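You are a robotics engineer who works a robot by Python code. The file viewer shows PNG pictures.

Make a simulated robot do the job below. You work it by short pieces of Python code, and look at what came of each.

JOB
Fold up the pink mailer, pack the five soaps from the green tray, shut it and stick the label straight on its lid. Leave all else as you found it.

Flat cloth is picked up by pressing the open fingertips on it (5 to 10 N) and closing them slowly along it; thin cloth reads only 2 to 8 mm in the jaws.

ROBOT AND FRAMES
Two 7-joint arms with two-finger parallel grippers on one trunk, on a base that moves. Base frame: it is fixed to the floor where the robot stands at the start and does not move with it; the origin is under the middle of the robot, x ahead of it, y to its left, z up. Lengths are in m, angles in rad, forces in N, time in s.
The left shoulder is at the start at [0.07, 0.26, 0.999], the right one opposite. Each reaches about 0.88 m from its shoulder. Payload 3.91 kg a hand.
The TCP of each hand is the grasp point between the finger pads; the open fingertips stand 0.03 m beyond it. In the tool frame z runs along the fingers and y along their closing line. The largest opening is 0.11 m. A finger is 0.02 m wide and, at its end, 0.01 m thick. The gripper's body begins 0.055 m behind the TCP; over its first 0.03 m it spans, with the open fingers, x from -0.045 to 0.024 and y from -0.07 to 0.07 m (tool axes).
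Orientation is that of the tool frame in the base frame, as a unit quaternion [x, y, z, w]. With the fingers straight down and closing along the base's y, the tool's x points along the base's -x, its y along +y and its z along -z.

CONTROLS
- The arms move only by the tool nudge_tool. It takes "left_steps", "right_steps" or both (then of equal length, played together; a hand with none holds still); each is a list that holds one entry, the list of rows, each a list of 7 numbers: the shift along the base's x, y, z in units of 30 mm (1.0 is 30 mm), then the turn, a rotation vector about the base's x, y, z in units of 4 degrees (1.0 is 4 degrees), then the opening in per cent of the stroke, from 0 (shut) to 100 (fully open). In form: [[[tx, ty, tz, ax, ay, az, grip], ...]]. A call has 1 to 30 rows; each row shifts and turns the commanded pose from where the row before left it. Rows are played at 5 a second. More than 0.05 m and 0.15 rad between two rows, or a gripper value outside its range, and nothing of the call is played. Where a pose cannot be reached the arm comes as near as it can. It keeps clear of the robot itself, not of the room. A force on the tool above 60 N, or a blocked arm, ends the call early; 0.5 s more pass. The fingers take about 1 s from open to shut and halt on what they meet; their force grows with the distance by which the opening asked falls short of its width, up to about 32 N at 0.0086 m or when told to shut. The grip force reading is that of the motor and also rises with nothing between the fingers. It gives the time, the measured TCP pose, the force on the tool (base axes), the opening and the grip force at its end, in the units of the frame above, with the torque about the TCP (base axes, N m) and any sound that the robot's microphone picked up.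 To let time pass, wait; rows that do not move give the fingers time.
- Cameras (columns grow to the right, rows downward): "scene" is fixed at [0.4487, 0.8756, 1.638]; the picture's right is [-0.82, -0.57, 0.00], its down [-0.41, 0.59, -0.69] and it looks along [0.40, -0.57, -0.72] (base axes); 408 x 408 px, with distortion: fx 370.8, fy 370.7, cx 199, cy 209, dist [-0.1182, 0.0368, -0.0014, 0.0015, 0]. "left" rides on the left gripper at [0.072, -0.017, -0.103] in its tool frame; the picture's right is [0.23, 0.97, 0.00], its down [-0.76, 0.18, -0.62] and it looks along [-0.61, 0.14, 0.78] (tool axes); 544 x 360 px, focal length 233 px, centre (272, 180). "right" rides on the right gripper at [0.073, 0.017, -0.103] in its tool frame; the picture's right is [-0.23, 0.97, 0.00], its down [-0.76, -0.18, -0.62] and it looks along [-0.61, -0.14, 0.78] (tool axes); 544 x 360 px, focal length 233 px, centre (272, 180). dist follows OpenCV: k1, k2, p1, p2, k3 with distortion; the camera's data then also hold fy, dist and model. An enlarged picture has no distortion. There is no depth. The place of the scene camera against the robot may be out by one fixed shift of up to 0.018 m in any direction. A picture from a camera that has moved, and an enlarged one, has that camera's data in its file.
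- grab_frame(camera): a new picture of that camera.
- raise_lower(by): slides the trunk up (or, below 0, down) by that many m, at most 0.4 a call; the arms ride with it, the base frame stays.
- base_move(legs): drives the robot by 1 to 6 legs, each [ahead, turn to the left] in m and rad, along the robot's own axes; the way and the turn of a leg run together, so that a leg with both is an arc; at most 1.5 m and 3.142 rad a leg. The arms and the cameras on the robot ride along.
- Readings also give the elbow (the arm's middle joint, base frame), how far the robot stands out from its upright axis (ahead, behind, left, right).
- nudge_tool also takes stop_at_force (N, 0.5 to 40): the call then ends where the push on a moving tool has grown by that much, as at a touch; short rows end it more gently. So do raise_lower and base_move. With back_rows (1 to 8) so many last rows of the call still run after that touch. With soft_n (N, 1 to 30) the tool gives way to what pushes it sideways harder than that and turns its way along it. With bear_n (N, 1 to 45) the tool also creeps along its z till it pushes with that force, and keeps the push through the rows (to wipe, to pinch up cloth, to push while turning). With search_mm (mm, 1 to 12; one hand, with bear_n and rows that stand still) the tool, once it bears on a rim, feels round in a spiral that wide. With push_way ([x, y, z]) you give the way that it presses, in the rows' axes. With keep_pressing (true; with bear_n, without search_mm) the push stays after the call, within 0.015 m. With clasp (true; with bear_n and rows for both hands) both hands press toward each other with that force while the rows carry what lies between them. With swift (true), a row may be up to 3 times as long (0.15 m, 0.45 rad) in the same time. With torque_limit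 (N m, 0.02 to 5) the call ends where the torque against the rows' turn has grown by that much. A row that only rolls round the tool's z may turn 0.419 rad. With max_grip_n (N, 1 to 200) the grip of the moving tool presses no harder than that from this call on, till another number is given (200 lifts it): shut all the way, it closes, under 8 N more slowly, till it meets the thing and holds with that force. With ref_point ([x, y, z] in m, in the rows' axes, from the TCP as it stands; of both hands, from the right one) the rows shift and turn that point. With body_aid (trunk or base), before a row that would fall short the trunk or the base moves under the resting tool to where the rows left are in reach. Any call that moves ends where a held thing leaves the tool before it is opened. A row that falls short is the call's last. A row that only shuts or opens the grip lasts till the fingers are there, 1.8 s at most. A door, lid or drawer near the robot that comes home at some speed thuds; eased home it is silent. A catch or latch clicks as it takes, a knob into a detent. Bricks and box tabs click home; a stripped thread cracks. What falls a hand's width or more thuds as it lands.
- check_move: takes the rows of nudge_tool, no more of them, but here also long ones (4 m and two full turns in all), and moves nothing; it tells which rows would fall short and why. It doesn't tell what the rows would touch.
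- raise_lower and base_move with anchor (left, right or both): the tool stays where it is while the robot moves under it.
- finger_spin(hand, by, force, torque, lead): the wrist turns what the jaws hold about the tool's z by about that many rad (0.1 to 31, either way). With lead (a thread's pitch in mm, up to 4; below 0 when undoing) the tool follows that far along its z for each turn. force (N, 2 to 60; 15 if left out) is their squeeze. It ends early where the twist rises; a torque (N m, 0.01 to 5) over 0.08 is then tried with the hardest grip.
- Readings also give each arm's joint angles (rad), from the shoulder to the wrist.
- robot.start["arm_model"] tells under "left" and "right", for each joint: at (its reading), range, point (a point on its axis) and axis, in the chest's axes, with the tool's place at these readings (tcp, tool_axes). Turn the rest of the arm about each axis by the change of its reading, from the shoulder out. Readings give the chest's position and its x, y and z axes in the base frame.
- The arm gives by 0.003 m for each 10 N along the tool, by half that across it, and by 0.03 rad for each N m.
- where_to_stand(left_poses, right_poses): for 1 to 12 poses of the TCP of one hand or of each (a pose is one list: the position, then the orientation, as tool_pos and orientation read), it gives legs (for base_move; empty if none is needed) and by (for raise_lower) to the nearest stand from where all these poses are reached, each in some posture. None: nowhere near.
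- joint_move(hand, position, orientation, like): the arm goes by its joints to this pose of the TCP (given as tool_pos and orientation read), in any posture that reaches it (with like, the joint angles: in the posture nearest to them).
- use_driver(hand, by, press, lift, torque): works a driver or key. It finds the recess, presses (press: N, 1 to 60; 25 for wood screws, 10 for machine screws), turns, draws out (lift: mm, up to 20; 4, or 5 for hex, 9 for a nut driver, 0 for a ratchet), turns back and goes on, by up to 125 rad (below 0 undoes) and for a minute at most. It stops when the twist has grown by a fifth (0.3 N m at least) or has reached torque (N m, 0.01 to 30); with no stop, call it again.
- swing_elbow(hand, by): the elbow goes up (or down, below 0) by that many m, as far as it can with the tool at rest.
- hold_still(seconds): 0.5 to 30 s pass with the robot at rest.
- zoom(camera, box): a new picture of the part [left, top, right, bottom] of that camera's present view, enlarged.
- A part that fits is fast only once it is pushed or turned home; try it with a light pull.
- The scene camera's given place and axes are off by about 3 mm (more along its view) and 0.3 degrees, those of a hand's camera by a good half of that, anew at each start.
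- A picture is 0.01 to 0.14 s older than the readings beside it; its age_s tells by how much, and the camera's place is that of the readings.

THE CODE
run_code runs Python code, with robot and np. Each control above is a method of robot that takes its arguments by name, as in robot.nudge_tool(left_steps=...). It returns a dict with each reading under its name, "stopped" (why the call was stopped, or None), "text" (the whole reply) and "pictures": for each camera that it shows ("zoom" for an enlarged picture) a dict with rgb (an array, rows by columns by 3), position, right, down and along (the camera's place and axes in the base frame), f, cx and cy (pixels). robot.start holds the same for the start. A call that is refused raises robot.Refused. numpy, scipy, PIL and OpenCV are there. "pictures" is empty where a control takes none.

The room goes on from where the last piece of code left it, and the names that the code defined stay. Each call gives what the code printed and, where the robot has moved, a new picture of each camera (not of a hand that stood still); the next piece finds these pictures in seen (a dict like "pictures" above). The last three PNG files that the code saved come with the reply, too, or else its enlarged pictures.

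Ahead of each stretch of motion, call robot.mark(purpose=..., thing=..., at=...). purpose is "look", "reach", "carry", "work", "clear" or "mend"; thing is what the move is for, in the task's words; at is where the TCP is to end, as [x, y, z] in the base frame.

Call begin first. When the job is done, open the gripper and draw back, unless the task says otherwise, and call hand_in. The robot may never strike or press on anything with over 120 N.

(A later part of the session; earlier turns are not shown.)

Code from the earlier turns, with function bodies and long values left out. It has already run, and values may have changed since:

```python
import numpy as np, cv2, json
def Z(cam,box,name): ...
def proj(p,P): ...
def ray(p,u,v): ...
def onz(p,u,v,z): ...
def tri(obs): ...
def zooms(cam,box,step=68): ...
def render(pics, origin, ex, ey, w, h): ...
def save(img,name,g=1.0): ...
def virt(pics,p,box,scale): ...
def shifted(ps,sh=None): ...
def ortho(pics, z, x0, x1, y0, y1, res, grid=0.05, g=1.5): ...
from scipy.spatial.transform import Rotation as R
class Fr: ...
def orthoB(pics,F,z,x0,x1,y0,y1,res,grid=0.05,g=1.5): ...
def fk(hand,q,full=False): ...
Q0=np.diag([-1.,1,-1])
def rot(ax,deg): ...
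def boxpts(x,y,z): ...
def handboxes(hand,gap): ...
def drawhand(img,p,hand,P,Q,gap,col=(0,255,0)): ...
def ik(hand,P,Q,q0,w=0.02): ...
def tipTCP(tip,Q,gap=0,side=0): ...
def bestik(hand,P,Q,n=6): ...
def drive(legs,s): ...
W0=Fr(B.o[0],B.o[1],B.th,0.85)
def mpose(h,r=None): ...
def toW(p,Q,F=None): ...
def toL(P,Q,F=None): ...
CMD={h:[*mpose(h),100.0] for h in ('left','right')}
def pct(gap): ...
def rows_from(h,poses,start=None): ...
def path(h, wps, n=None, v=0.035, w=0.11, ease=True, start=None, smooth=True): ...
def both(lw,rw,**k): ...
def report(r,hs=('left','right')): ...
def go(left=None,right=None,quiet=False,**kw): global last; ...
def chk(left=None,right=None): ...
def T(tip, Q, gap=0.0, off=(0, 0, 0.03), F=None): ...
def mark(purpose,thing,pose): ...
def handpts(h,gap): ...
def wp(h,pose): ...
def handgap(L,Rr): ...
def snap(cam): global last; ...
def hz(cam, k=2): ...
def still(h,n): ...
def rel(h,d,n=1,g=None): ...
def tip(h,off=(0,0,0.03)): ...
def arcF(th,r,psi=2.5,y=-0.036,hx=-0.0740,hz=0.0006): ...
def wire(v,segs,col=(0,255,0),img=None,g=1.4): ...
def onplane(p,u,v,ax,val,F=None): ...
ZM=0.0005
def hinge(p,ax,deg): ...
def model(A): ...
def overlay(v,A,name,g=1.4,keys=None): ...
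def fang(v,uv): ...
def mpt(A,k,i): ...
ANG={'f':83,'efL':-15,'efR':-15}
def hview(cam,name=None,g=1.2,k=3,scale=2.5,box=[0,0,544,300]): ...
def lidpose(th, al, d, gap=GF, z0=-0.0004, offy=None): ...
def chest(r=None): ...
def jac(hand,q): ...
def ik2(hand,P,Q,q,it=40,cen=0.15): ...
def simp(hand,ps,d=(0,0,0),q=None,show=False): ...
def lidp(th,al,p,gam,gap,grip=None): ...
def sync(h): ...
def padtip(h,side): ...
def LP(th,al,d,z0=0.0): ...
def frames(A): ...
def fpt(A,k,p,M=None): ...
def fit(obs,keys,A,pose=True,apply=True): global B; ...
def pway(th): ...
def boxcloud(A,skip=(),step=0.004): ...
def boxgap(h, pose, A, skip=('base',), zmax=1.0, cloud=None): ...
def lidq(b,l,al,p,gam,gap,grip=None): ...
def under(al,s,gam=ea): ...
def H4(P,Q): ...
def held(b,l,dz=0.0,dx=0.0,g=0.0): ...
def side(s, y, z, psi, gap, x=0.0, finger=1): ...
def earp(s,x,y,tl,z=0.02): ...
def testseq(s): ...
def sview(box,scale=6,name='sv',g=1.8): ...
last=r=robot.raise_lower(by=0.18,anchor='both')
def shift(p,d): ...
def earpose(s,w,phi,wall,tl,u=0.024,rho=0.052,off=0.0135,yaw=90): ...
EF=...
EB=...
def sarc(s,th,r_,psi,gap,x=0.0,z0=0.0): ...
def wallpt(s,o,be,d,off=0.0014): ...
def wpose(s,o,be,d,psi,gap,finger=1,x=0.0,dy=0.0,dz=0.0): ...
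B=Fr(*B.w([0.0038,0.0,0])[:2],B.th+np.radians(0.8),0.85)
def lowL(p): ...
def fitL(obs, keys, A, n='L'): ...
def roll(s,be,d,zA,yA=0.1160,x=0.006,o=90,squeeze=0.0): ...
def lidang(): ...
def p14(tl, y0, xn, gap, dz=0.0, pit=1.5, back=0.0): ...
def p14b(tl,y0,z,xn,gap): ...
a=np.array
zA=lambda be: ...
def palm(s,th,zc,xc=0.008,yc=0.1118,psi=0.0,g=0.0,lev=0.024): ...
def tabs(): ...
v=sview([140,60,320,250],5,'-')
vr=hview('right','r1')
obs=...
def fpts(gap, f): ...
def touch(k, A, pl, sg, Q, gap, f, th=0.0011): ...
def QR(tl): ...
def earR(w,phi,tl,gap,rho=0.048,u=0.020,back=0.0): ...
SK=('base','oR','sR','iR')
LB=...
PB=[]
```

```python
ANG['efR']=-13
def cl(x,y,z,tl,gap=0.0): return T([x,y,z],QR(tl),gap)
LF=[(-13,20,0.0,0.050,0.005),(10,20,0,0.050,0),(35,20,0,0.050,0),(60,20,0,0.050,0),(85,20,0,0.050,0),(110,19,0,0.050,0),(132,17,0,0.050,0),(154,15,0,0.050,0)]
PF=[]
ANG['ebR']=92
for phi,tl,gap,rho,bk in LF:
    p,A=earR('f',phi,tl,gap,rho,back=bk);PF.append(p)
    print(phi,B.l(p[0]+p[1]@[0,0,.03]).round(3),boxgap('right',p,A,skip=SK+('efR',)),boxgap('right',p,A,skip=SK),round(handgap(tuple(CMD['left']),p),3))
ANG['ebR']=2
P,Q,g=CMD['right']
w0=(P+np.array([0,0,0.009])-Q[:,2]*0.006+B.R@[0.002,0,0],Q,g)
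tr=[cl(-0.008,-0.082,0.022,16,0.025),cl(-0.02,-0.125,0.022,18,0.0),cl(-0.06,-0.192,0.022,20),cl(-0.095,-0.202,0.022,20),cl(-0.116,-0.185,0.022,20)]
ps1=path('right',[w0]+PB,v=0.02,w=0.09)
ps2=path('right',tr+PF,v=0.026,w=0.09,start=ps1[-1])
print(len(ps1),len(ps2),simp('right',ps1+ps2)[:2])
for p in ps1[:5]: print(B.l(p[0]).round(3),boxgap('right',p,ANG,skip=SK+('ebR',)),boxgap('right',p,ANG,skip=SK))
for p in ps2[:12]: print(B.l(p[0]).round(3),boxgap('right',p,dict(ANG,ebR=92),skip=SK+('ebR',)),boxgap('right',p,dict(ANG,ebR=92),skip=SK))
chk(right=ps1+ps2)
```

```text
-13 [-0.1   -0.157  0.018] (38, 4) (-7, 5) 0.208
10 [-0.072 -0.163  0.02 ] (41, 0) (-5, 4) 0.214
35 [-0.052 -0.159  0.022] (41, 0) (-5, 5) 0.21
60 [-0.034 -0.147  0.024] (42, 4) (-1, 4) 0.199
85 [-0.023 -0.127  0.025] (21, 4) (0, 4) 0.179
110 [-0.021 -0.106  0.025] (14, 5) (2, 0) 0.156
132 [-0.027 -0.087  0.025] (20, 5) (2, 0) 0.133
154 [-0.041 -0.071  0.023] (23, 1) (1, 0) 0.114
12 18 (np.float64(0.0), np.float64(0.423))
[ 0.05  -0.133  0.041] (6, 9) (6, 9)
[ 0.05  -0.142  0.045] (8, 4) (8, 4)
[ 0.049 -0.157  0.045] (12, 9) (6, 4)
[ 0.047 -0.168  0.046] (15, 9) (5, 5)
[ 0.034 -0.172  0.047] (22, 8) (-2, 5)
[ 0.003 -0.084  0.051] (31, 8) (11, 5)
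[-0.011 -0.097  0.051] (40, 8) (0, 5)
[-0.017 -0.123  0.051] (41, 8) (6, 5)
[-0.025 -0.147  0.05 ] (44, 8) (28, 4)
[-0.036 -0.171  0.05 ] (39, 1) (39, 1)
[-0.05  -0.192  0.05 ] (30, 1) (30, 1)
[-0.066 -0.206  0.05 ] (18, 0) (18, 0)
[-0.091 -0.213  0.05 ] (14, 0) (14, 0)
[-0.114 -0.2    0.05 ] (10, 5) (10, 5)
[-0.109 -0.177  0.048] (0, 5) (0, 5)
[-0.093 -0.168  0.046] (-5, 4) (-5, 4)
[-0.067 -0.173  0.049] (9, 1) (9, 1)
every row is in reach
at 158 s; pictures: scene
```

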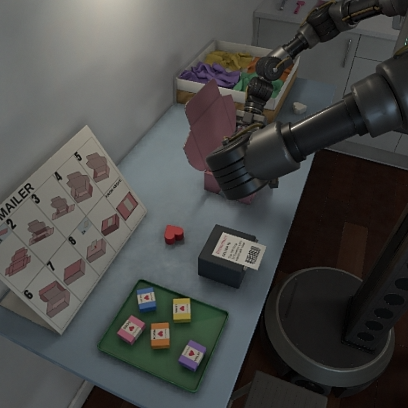

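```python
def earR(w,phi,tl,gap,rho=0.048,u=0.020,back=0.0):
    A=dict(ANG);A['e'+w+'R']=phi;sx=1 if w=='b' else -1
    p=touch('e'+w+'R',A,(sx*(0.0745+u),-(0.112+rho)),-1,QR(tl),gap,-sx if gap>0 else 0,th=0.0011+back)
    return p,A
P,Q,g=CMD['left']
pl=(P,rot('z',-1.2)@Q,pct(0.004))
ps1=path('right',[w0]+PB,v=0.018,w=0.09)
psl=path('left',[pl],n=2,ease=False);psl+=[psl[-1]]*(len(ps1)-2)
mark('work','right back ear of the pink mailer',ps1[-1])
r=go(left=psl,right=ps1)
vr=hview('right','r1');v=sview([140,60,320,250],5,'s1')
```

```text
L tcp [-0.0006  0.1112  0.0363] err mm [0.3 0.2 0. ] rot err [ 0.1 -0.1  0.6] F [-2.2 -0.2 11.6] T [0.1  0.73 0.06] gap 0.0092 17.6 q [ 0.97  0.38 -1.83  1.71 -0.74 -1.1   2.49]
R tcp [ 0.0166 -0.0829  0.0466] err mm [-0.9 -1.6 -3.6] rot err [-0.3 -0.4  0.4] F [-0.3 -0.5 -0.1] T [-0.01  0.03 -0.01] gap 0.0447 0.0 q [ 1.14  0.32 -1.82  1.48 -0.9  -0.27  1.09]
   None ['t: 161.5', "left joints allow a turn about the tool's z of: [6.109, -3.316]", "right joints allow a turn about the tool's z of: [2.269, -4.363]", 'stops so far: 1, the hardest at 62 N']
at 162 s; pictures: scene, right, r1.png, s1.png
```

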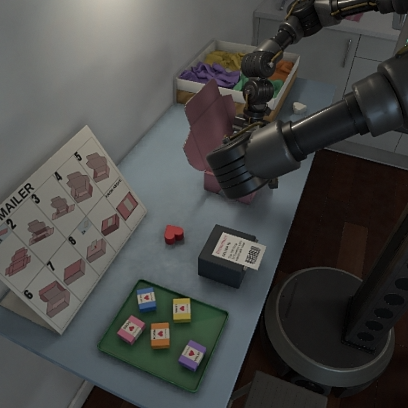

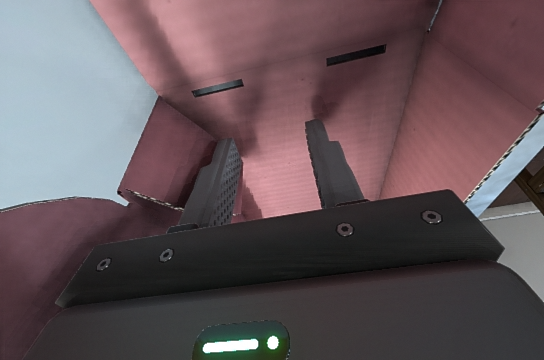

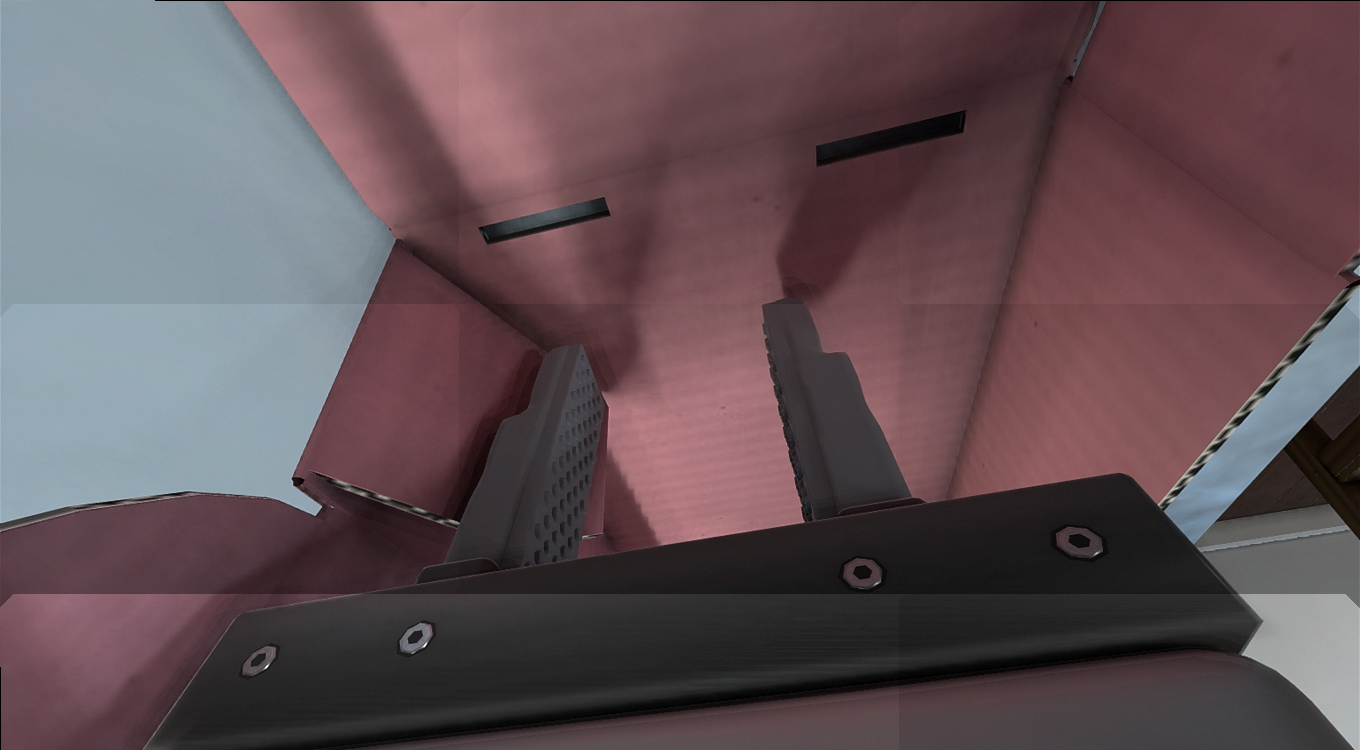

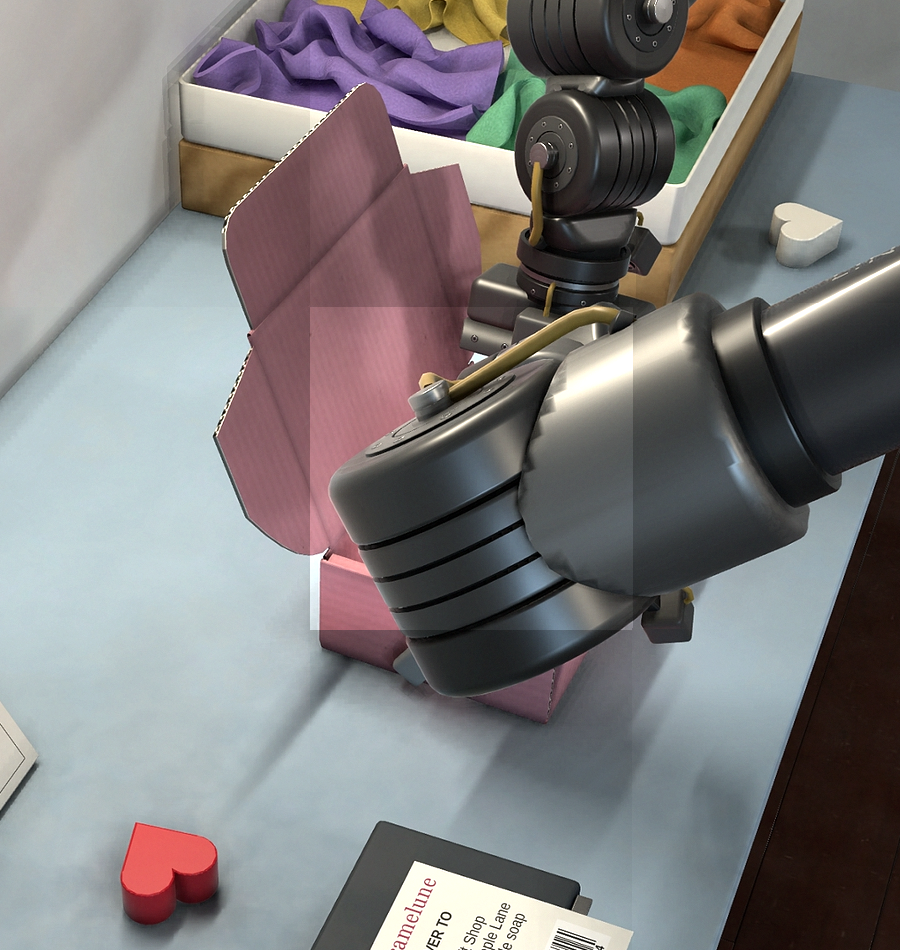

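```python
obs=[(vr,a([484,235.]),'base',(0.0543,-0.1087,0.002)),(vr,a([607,206]),'base',(0.0237,-0.1087,0.002)),(vr,a([816,156.]),'base',(-0.0237,-0.1087,0.002)),(vr,a([965,121.]),'base',(-0.0543,-0.1087,0.002)),(vr,a([298,482.]),'b',(0.1425,-0.112)),(vr,a([1345,275.]),'f',(-0.143,-0.112))]
A=fit(obs,['b','f'],ANG,pose=True,apply=False)
for ph in (144,150,156):
    print(ph,proj(vr,B.w(np.array([fpt(dict(ANG,ebR=ph),'ebR',(0.139,-0.112-r_)) for r_ in (0.005,0.03,0.04)]))).round(0).tolist())
CMD['right'][0]=mpose('right')[0]
ANG['ebR']=92
PF=[earR('f',phi,tl,gap,rho,back=bk)[0] for phi,tl,gap,rho,bk in LF]
for (phi,*_),p in zip(LF,PF): print(phi,B.l(p[0]+p[1]@[0,0,.03]).round(3),boxgap('right',p,dict(ANG,efR=phi),skip=SK+('efR',)),boxgap('right',p,dict(ANG,efR=phi),skip=SK))
tr=[cl(-0.014,-0.078,0.022,16,0.02),cl(-0.028,-0.12,0.022,18,0.0),cl(-0.062,-0.192,0.022,20),cl(-0.098,-0.203,0.022,20),cl(-0.122,-0.185,0.022,20)]
ps2=path('right',tr+PF,v=0.022,w=0.09)
print(len(ps2),simp('right',ps2)[:2],[boxgap('right',p,ANG,skip=SK)[0] for p in ps2[:12]])
```

```text
pose [-0.4  -0.84  0.56] {'b': np.float64(86.7), 'f': np.float64(84.1)} res mm [ 0.6  0.6  0.4  0.2 -0.1 -0.1 -0.7 -0.3 -0.2 -1.3 -0.  -0. ]
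144 [[341.0, 470.0], [471.0, 515.0], [515.0, 530.0]]
150 [[339.0, 471.0], [462.0, 520.0], [504.0, 537.0]]
156 [[337.0, 472.0], [453.0, 525.0], [491.0, 542.0]]
-13 [-0.115 -0.154  0.017] (43, 4) (6, 5)
10 [-0.086 -0.164  0.019] (43, 4) (1, 5)
35 [-0.061 -0.162  0.022] (41, 0) (1, 5)
60 [-0.041 -0.149  0.024] (39, 0) (2, 4)
85 [-0.028 -0.128  0.025] (26, 4) (1, 4)
110 [-0.025 -0.107  0.026] (18, 5) (2, 0)
132 [-0.03  -0.089  0.025] (23, 5) (2, 0)
154 [-0.042 -0.073  0.024] (22, 1) (2, 1)
21 (np.float64(0.0), np.float64(0.426)) [12, 10, 9, 21, 34, 31, 26, 18, 14, 12, 13, 7]
at 162 s; pictures: none, as the robot has not moved
```

```python
PF[-1]=earR('f',156,15,0.0,0.05)[0]
ps2=path('right',tr+PF,v=0.022,w=0.09)
mark('work','right front ear of the pink mailer',ps2[-1])
r=go(right=ps2)
vr=hview('right','r1')
```

```text
R tcp [-0.0441 -0.0775  0.0521] err mm [-0.4  2.3 -0.6] rot err [-0.4 -0.7  0.5] F [ 0.8 -0.8  0.2] T [-0.02 -0.01  0.02] gap 0.0003 25.0 q [ 1.11  0.35 -1.83  1.7  -0.92 -0.42  1.23]
   None ['t: 166.0', "right joints allow a turn about the tool's z of: [1.92, -4.538]", 'stops so far: 1, the hardest at 62 N']
at 166 s; pictures: scene, right, r1.png
```

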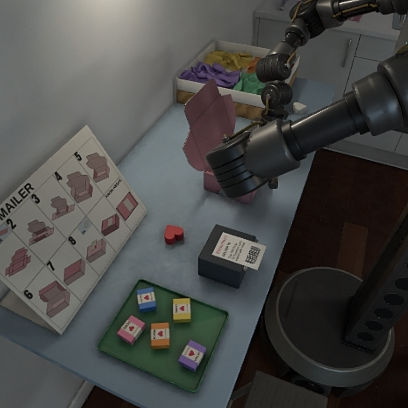

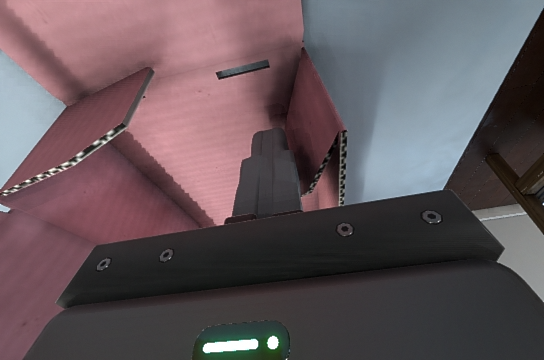

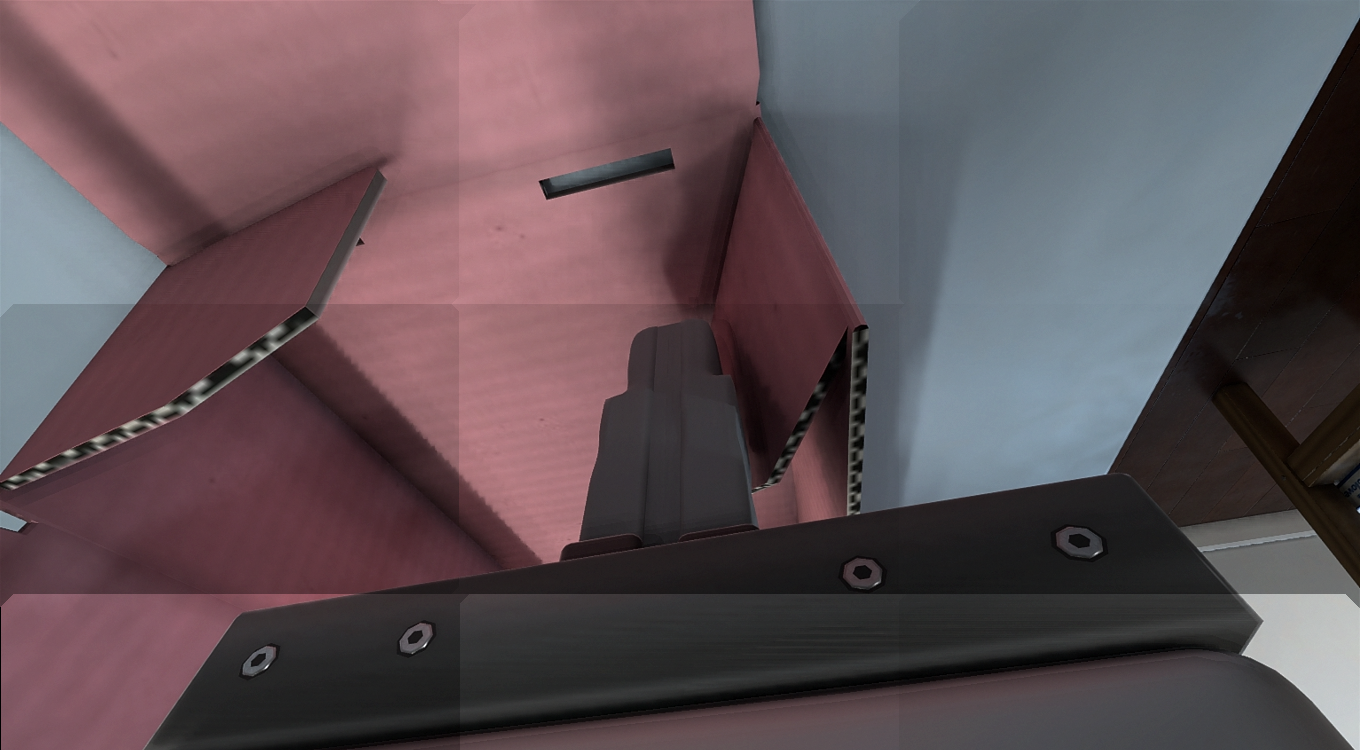

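```python
obs=[(vr,a([543,189.]),'base',(-0.0237,-0.1087,0.002)),(vr,a([672,158]),'base',(-0.0543,-0.1087,0.002)),(vr,a([860,327.]),'f',(-0.143,-0.112)),(vr,a([312,313.]),'ebR',(0.1255,-0.181)),(vr,a([182,409.]),'ebR',(0.138,-0.157)),(vr,a([380,174.]),'ebR',(0.081,-0.181)),(vr,a([165,265.]),'base',(0.0755,-0.114,0.002)),(vr,a([772,482.]),'efR',(-0.138,-0.157)),(vr,a([8,486.]),'ebR',(0.141,-0.114))]
ANG['efR']=154
A=fit(obs,['b','f','ebR','efR'],ANG,pose=True,apply=False)
overlay(vr,A,'o2')
```

```text
pose [ 2.59  0.96 -0.07] {'b': np.float64(88.6), 'f': np.float64(83.3), 'ebR': np.float64(79.6), 'efR': np.float64(156.4)} res mm [ 0.2  0.7 -0.4  0.9 -0.2 -0.7 -0.6  0.1 -0.7 -0.4  0.5  0.8 -0.4 -1.
 -0.  -1.3  1.6 -1.2]
at 166 s; pictures: o2.png
```

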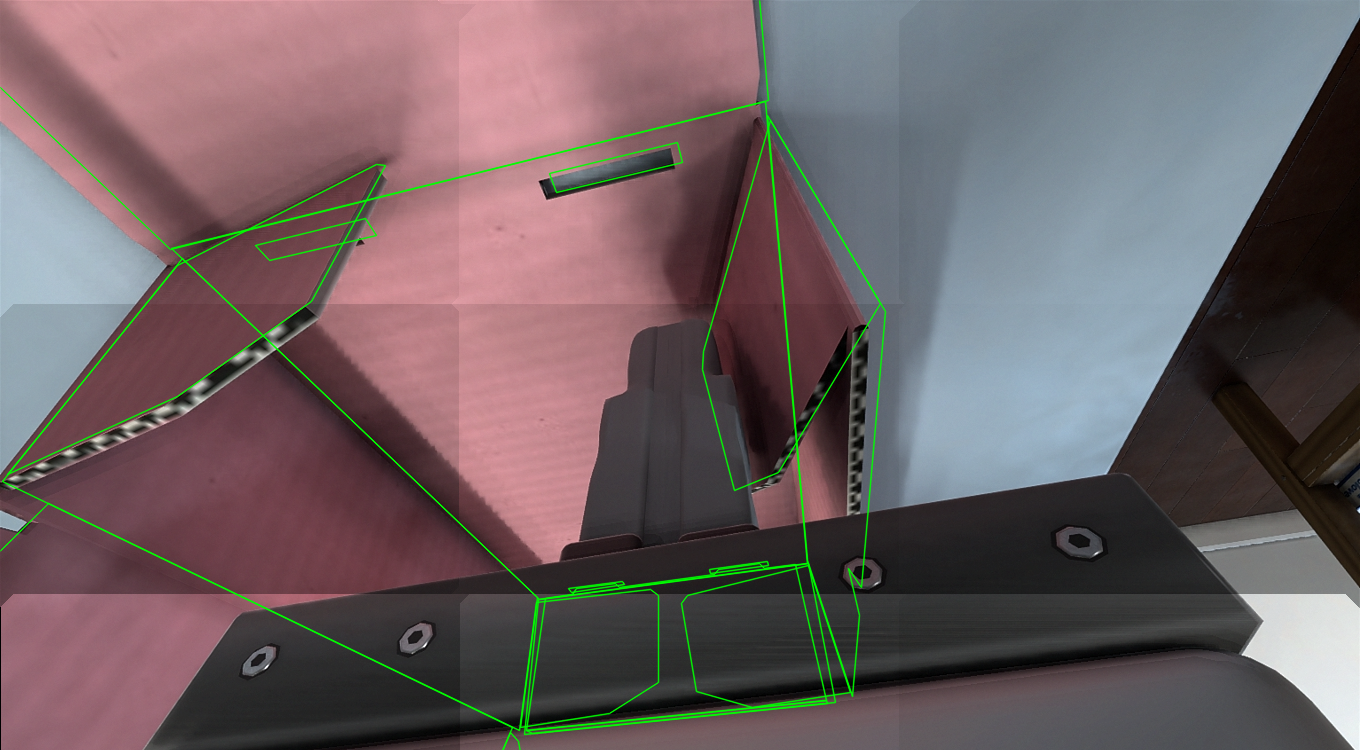

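```python
A=fit(obs,['b','f','ebR','efR'],ANG,pose=True,apply=True)
v=sview([220,70,320,140],6,'s1')
for nm,uv,z in (('wood bottom corner',(665,315),0),('wood far left bottom',(181,207),0),('heart bottom',(798,267),0)):
    uvs=(140+uv[0]/5,60+uv[1]/5)
    X=onz(v,(uvs[0]-220)*6,(uvs[1]-70)*6,0.85+z);print(nm,W0.l(X).round(3),B.l(X).round(3))
```

```text
pose [ 2.59  0.96 -0.07] {'b': np.float64(88.6), 'f': np.float64(83.3), 'ebR': np.float64(79.6), 'efR': np.float64(156.4)} res mm [ 0.2  0.7 -0.4  0.9 -0.2 -0.7 -0.6  0.1 -0.7 -0.4  0.5  0.8 -0.4 -1.
 -0.  -1.3  1.6 -1.2]
wood bottom corner [ 0.011 -0.337  0.   ] [ 0.    -0.329  0.   ]
wood far left bottom [ 0.414 -0.333  0.   ] [ 0.403 -0.302  0.   ]
heart bottom [-0.066 -0.442  0.   ] [-0.071 -0.439  0.   ]
at 166 s; pictures: s1.png
```

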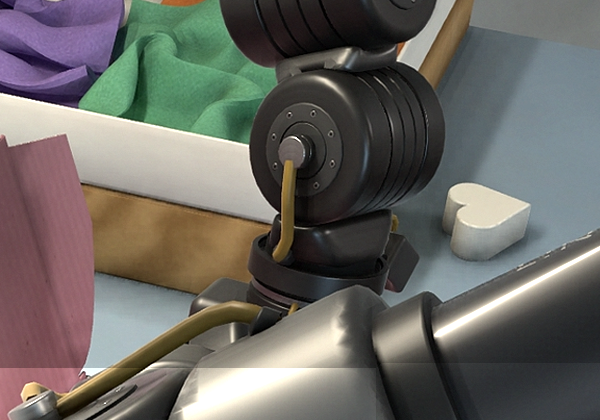

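```python
TH=33;XT=0.0
def Qs(psi): return rot('x',psi)@rot('y',-TH)@Q0
def rs(u,z,psi,gap,pt,x=None):
    # u: distance outward from the right base crease; pt: 'lb' leading back corner, 'lp' leading pad corner, 'tp' trailing pad corner
    oy={'lb':gap/2+0.010,'lp':gap/2,'tp':-gap/2}[pt]
    return T([XT if x is None else x,-(0.115+u),z],Qs(psi),gap,(0.01,oy,0.03))
def trayg(h,p):
    W=W0.l(wp(h,p));d=np.c_[0.011-W[:,0],W[:,1]+0.335,W[:,2]-0.125]
    return round(1000*(np.linalg.norm(np.maximum(d,0),axis=1)+np.minimum(d.max(1),0)).min()),round(1000*W[:,2].min())
def uz(p,pt):
    gap=p[2]/100*0.11;oy={'lb':gap/2+0.010,'lp':gap/2,'tp':-gap/2}[pt]
    q=B.l(p[0]+p[1]@[0.01,oy,0.03]);return round(-q[1]-0.115,4),round(q[2],4)
ANG.update(efR=86,ebR=80)
pre=rs(0.158,0.0145,35,0,'lb');und=rs(0.126,0.0145,35,0,'lb')
seq=[pre,und,rs(0.120,0.042,40,0,'lb'),rs(0.100,0.070,48,0.0,'lb'),rs(0.062,0.081,55,0.035,'lp'),rs(0.035,0.080,55,0.066,'lp')]
for p in seq: print(uz(p,'lb'),uz(p,'tp'),trayg('right',p),simp('right',[p])[:2],boxgap('right',p,ANG,skip=SK))
ex=[cl(-0.024,-0.10,0.05,18),cl(-0.02,-0.135,0.085,20)]
mid=T([-0.012,-0.225,0.075],rot('x',28)@rot('y',-15)@rot('z',40)@Q0)
ps=path('right',ex+[mid,shift(pre,(0,-0.002,0.012)),pre],v=0.03,w=0.12)
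print(len(ps),simp('right',ps+seq)[:2],simp('right',ps+seq)[2].round(2),[trayg('right',p)[0] for p in ps],[boxgap('right',p,ANG,skip=SK+('efR',))[0] for p in ps],round(min(handgap(tuple(CMD['left']),p) for p in ps),3))
def tiltL(p,deg):
    c=B.w([0,0.116,0]);Rm=rot(B.R[:,0],-deg);return (c+Rm@(p[0]-c),Rm@p[1],p[2])
L0=tuple(CMD['left']);print(simp('left',[tiltL(L0,6)])[:2])
```

```text
(np.float64(0.158), np.float64(0.0145)) (np.float64(0.1662), np.float64(0.0088)) (8, 3) (np.float64(0.0), np.float64(0.773)) (149, 0)
(np.float64(0.126), np.float64(0.0145)) (np.float64(0.1342), np.float64(0.0088)) (8, 3) (np.float64(0.0), np.float64(0.748)) (117, 0)
(np.float64(0.12), np.float64(0.042)) (np.float64(0.1277), np.float64(0.0356)) (8, 29) (np.float64(0.0), np.float64(0.697)) (111, 0)
(np.float64(0.1), np.float64(0.07)) (np.float64(0.1067), np.float64(0.0626)) (8, 55) (np.float64(0.0), np.float64(0.668)) (93, 0)
(np.float64(0.0563), np.float64(0.0892)) (np.float64(0.0821), np.float64(0.0523)) (23, 44) (np.float64(0.0), np.float64(0.702)) (60, 0)
(np.float64(0.0293), np.float64(0.0882)) (np.float64(0.0729), np.float64(0.0259)) (34, 18) (np.float64(0.0), np.float64(0.739)) (38, 0)
20 (np.float64(0.0), np.float64(0.483)) [ 0.22  0.83 -1.03  1.77 -0.06 -0.12  1.87] [121, 101, 86, 73, 65, 64, 69, 61, 47, 35, 28, 22, 12, 2, -3, 2, 0, 6, 8, 8] [30, 24, 27, 39, 44, 51, 60, 68, 75, 82, 89, 98, 107, 118, 129, 139, 147, 151, 151, 149] 0.126
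(np.float64(0.0), np.float64(0.762))
at 166 s; pictures: none, as the robot has not moved
```

```python
XT=-0.008
pre=rs(0.160,0.017,35,0,'lb')
mid=T([-0.025,-0.215,0.075],rot('x',28)@rot('y',-20)@rot('z',32)@Q0)
m2=rs(0.150,0.05,35,0,'lb',x=-0.016)
ps=path('right',ex+[mid,m2,pre],v=0.032,w=0.125)
n=len(ps);tg=[trayg('right',p)[0] for p in ps]
print(n,simp('right',ps)[:2],tg,[boxgap('right',p,ANG,skip=SK+('efR',))[0] for p in ps])
k=7
psl=[L0]*(n-k)+[tiltL(L0,6*s) for s in (0.08,0.24,0.43,0.62,0.8,0.93,1.0)]
t=chk(left=psl,right=ps)
if t.startswith('every') and min(tg)>8:
    mark('reach','right side panel of the pink mailer',ps[-1])
    r=go(left=psl,right=ps)
    vr=hview('right','r1');v=sview([140,60,320,250],5,'s1')
```

```text
20 (np.float64(0.0), np.float64(0.481)) [120, 100, 83, 72, 69, 73, 81, 69, 59, 53, 52, 48, 40, 27, 22, 27, 24, 25, 18, 14] [30, 24, 30, 40, 45, 51, 57, 63, 69, 73, 78, 85, 94, 104, 114, 126, 135, 143, 149, 152]
every row is in reach
L tcp [-0.0024  0.1137  0.0363] err mm [ 1.2 -0.3 -0.4] rot err [ 0.3 -0.2  0.2] F [1.6 1.4 9. ] T [ 0.11  0.73 -0.06] gap 0.009 17.5 q [ 1.02  0.43 -1.94  1.75 -0.48 -1.02  2.39]
R tcp [-0.0187 -0.2986  0.0376] err mm [-2.7  2.1  1.3] rot err [-0.4  0.4  0.3] F [0.4 0.1 0.4] T [ 0.02  0.04 -0.05] gap 0.0003 25.0 q [ 0.56  1.03 -1.58  1.78  0.12 -0.27  1.88]
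   None ['t: 170.6', "left joints allow a turn about the tool's z of: [5.934, -3.142]", "right joints allow a turn about the tool's z of: [1.222, -5.061]", 'stops so far: 1, the hardest at 62 N']
at 171 s; pictures: scene, right, left, r1.png, s1.png
```

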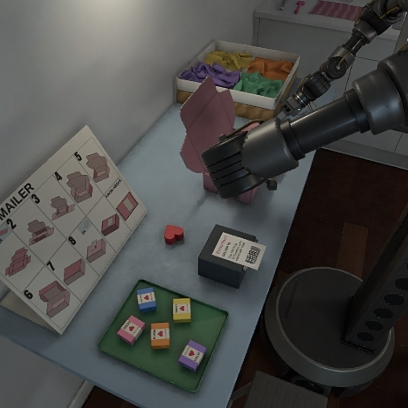

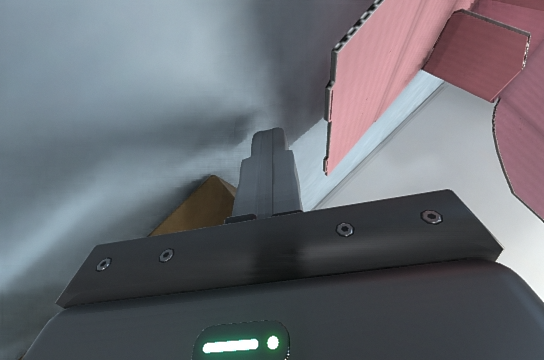

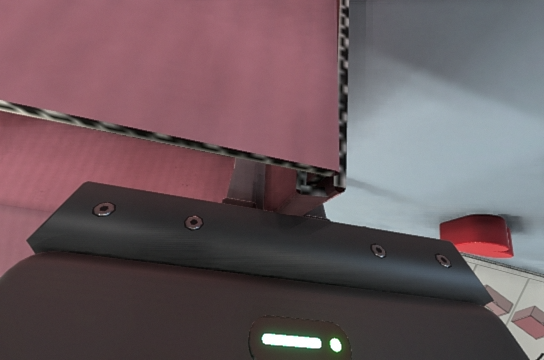

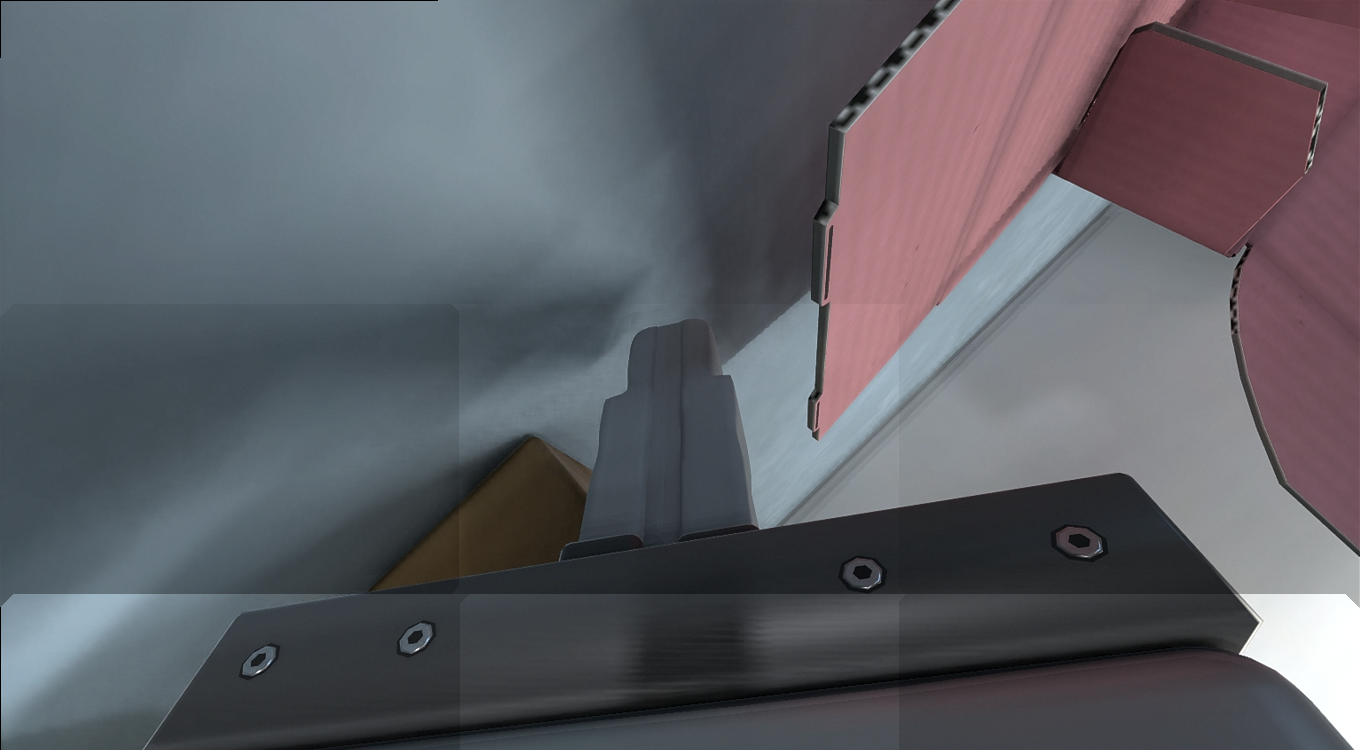

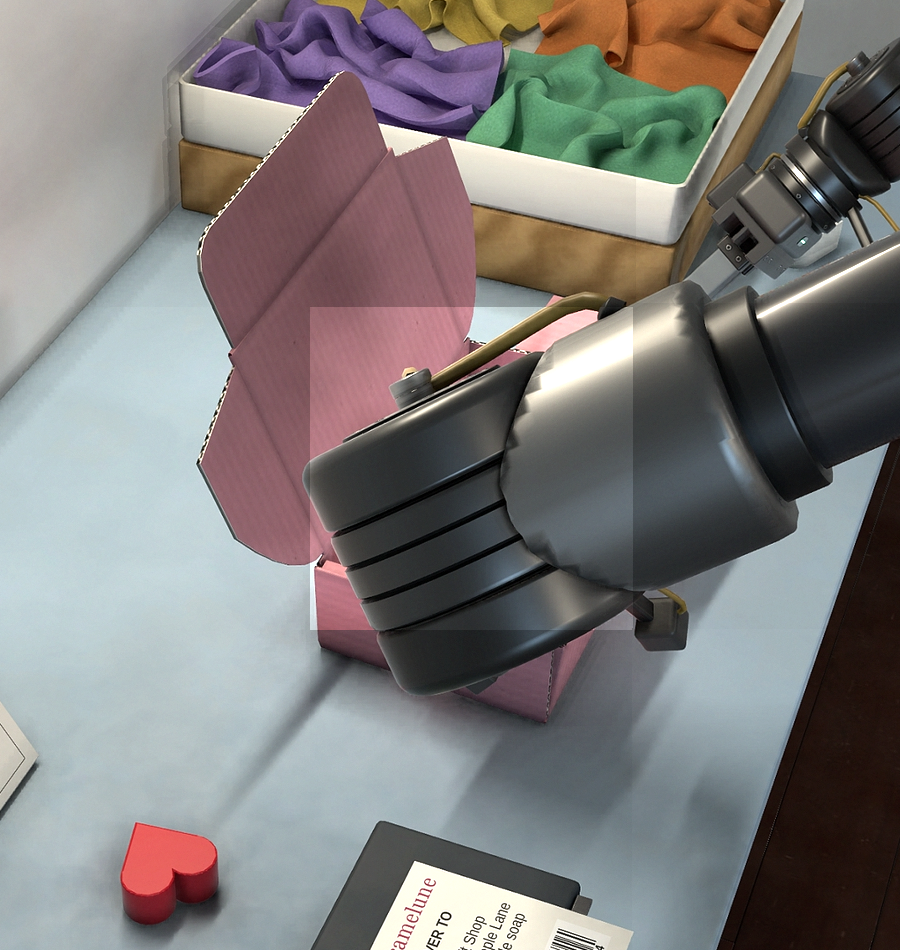

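```python
def rayx(v,uv,ax,val):
    o=B.l(v['position']);d=B.R.T@ray(v,*uv);return o+d*(val-o[ax])/d[ax]
print(rayx(vr,(838,126),0,-0.068).round(4),rayx(vr,(816,437),0,0.068).round(4),rayx(vr,(938,304),0,0.075).round(4),rayx(vr,(1053,174),0,0.0755).round(4))
print(tip('right',(0.01,0.01,0.03)),tip('right',(0.01,-0.01,0.03)),last['right_wrist_force'])
```

```text
[-0.068  -0.2595  0.044 ] [ 0.068  -0.2577  0.0432] [ 0.075  -0.1859  0.0364] [ 0.0755 -0.1134  0.0296]
[-0.01100957 -0.27296134  0.01802341] [-0.01098611 -0.28942926  0.0066741 ] [0.4, 0.2, 0.4]
at 171 s; pictures: none, as the robot has not moved
```

```python
W_=[(0.147,0.021,35,0,'lb',5.7),(0.137,0.0245,35,0,'lb',5.2),(0.1325,0.029,36,0,'lb',4.1),(0.1275,0.034,37,0,'lb',2.6),(0.121,0.040,38.5,0,'lb',1.1),(0.114,0.047,41,0,'lb',0.0),(0.106,0.056,44,0,'lb',-0.6),(0.096,0.066,47,0,'lb',-0.7),(0.084,0.076,50,0.006,'lb',-0.7),(0.076,0.077,53,0.022,'lp',-0.7),(0.064,0.080,55,0.040,'lp',-0.7),(0.052,0.081,55,0.056,'lp',-0.7),(0.043,0.081,55,0.066,'lp',-0.7)]
xs=np.linspace(-0.007,0.004,len(W_))
ps=[rs(u,z,psi,g_,pt,x=x_) for (u,z,psi,g_,pt,t_),x_ in zip(W_,xs)];psl=[tiltL(L0,w_[5]) for w_ in W_]
tg=[trayg('right',p)[0] for p in ps];print(tg,simp('right',ps)[:2])
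t=chk(left=psl,right=ps)
if t.startswith('every') and min(tg)>5:
    mark('work','right side wall of the pink mailer',ps[-1])
    r=go(left=psl,right=ps)
    vr=hview('right','r1');v=sview([140,60,320,250],5,'s1')
```

```text
[15, 14, 13, 12, 11, 10, 9, 9, 12, 16, 19, 23, 26] (np.float64(0.0), np.float64(0.664))
every row is in reach
L tcp [-0.0034  0.1112  0.0367] err mm [0.3 1.5 0.5] rot err [ 0.2 -0.3  0.6] F [-1.5  5.5 13. ] T [0.13 1.01 0.06] gap 0.009 16.9 q [ 0.97  0.37 -1.83  1.7  -0.75 -1.11  2.49]
R tcp [-0.0065 -0.2007  0.0732] err mm [-2.6  1.3  1.7] rot err [-0.6  0.   0.2] F [ 0.8 -1.1  0.8] T [ 0.06  0.02 -0.01] gap 0.0657 0.2 q [ 0.55  0.9  -1.55  1.77  0.23 -0.13  2.02]
   None ['t: 173.6', "left joints allow a turn about the tool's z of: [6.109, -3.316]", "right joints allow a turn about the tool's z of: [1.047, -5.236]", 'stops so far: 1, the hardest at 62 N']
at 174 s; pictures: scene, right, left, r1.png, s1.png
```

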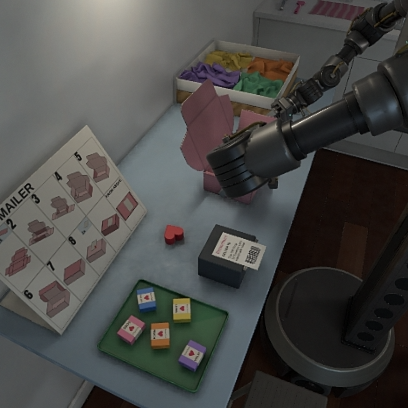

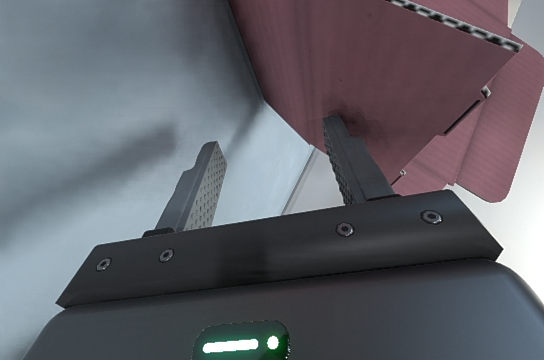

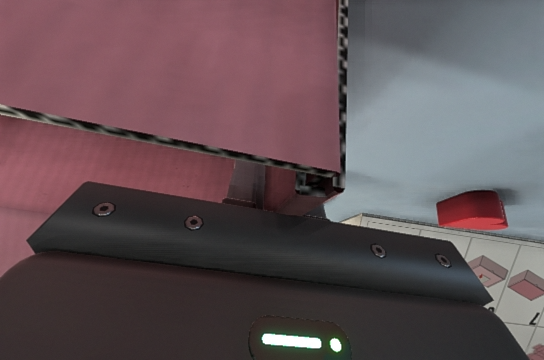

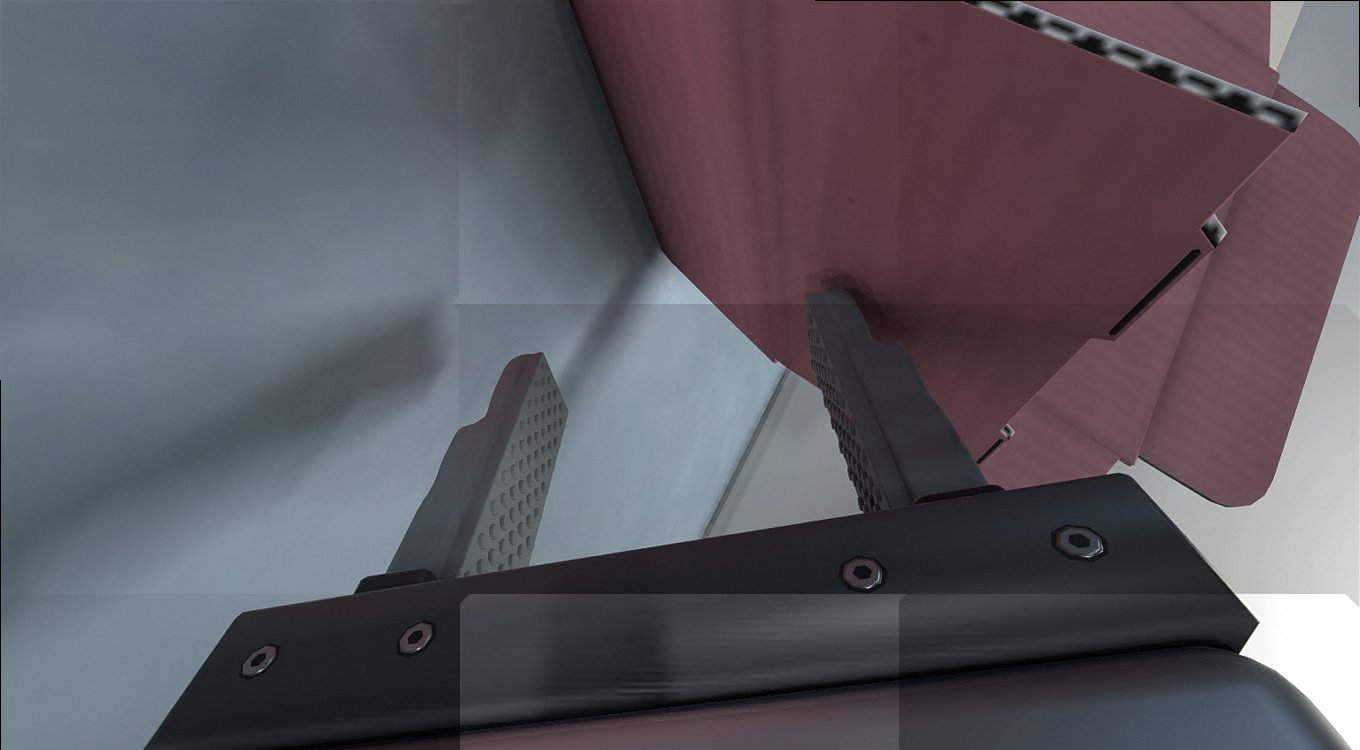

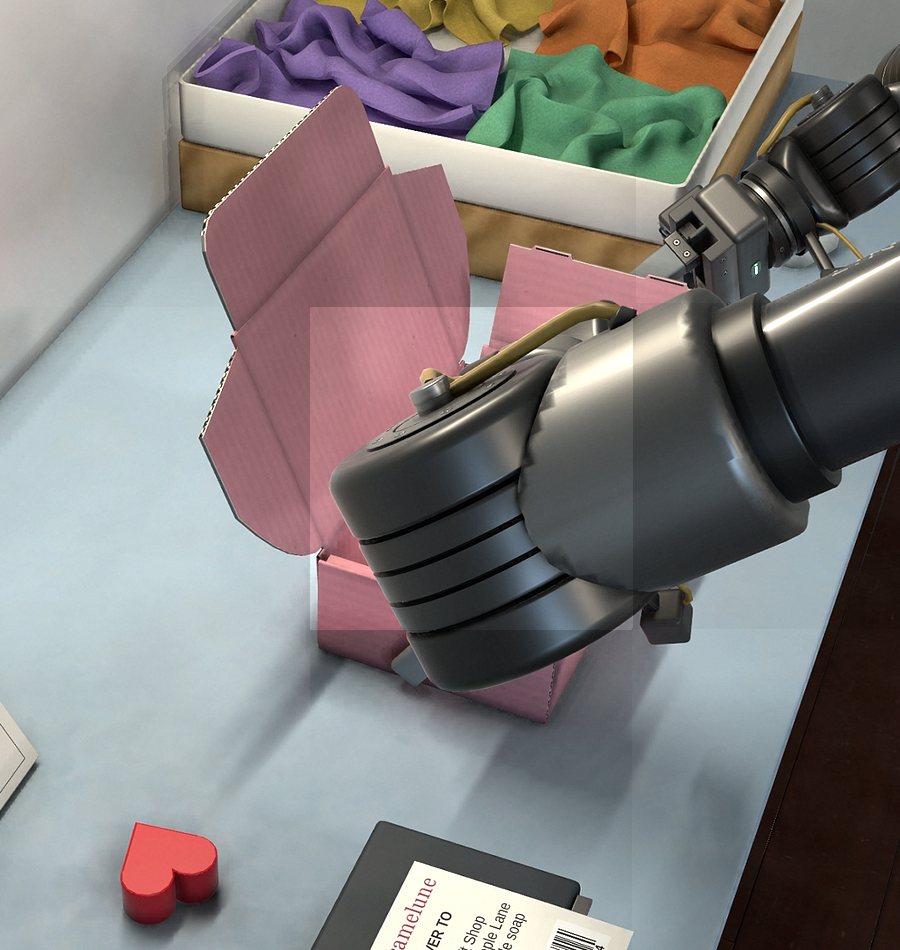

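```python
print(rayx(vr,(661,249),0,0.075).round(4),rayx(vr,(775,361),0,0.075).round(4),rayx(vr,(1298,122),0,-0.068).round(4),rayx(vr,(985,5),0,-0.07).round(4),rayx(v,(511,244),0,0.068).round(4))
obs=[(vr,a([661,249.]),'base',(0.075,-0.1155,0.001)),(vr,a([775,361.]),'oR',(0.075,-0.184,0.0008)),(vr,a([1298,122.]),'iR',(-0.068,-0.2575)),(v,a([511,244.]),'iR',(0.068,-0.2575)),(vr,a([1215,232.]),'iR',(-0.051,-0.259)),(vr,a([1007,432.]),'iR',(0.027,-0.259)),
 (v,a([388,167.]),'l',(0.287,-0.104)),(v,a([232,332.]),'l',(0.287,0.104)),(v,a([442,165.]),'dR',(0.259,-0.163)),(v,a([202,437.]),'dL',(0.259,0.163)),(v,a([318,648.]),'base',(0.075,0.116,0.001)),(v,a([545,722.]),'base',(-0.075,0.116,0.001)),(v,a([317,558.]),'oL',(0.075,0.184,0.0005))]
ANG.update(oR=60,sR=12,iR=12)
A=fit(obs,['b','l','oR','iR'],ANG,pose=True,apply=False)
print(tip('right',(0.01,0.033,0.03)),tip('right',(0.01,0.043,0.03)),tip('right',(0.01,-0.033,0.03)))
overlay(vr,A,'o2')
```

```text
[ 0.075  -0.1171  0.0039] [ 0.075  -0.1445  0.068 ] [-0.068  -0.164   0.1375] [-0.07   -0.1588  0.106 ] [ 0.068  -0.1574  0.1353]
pose [ 0.57 -2.41  0.36] {'b': np.float64(88.8), 'l': np.float64(-23.5), 'oR': np.float64(68.9), 'iR': np.float64(-5.5)} res mm [-2.4  0.3 -1.4 -3.  -1.3 -2.4 -0.9 -1.9 -2.8 -1.7 -2.5 -1.4 -0.6 -1.
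  0.4  2.1 -0.1 -1.   0.3 -0.2 -0.4 -2.5 -0.2 -0.9  1.3  0.3]
[ 0.00125472 -0.15661501  0.0822312 ] [ 0.00123321 -0.15079727  0.09036468] [ 0.00139672 -0.19501211  0.02855026]
at 174 s; pictures: o2.png
```

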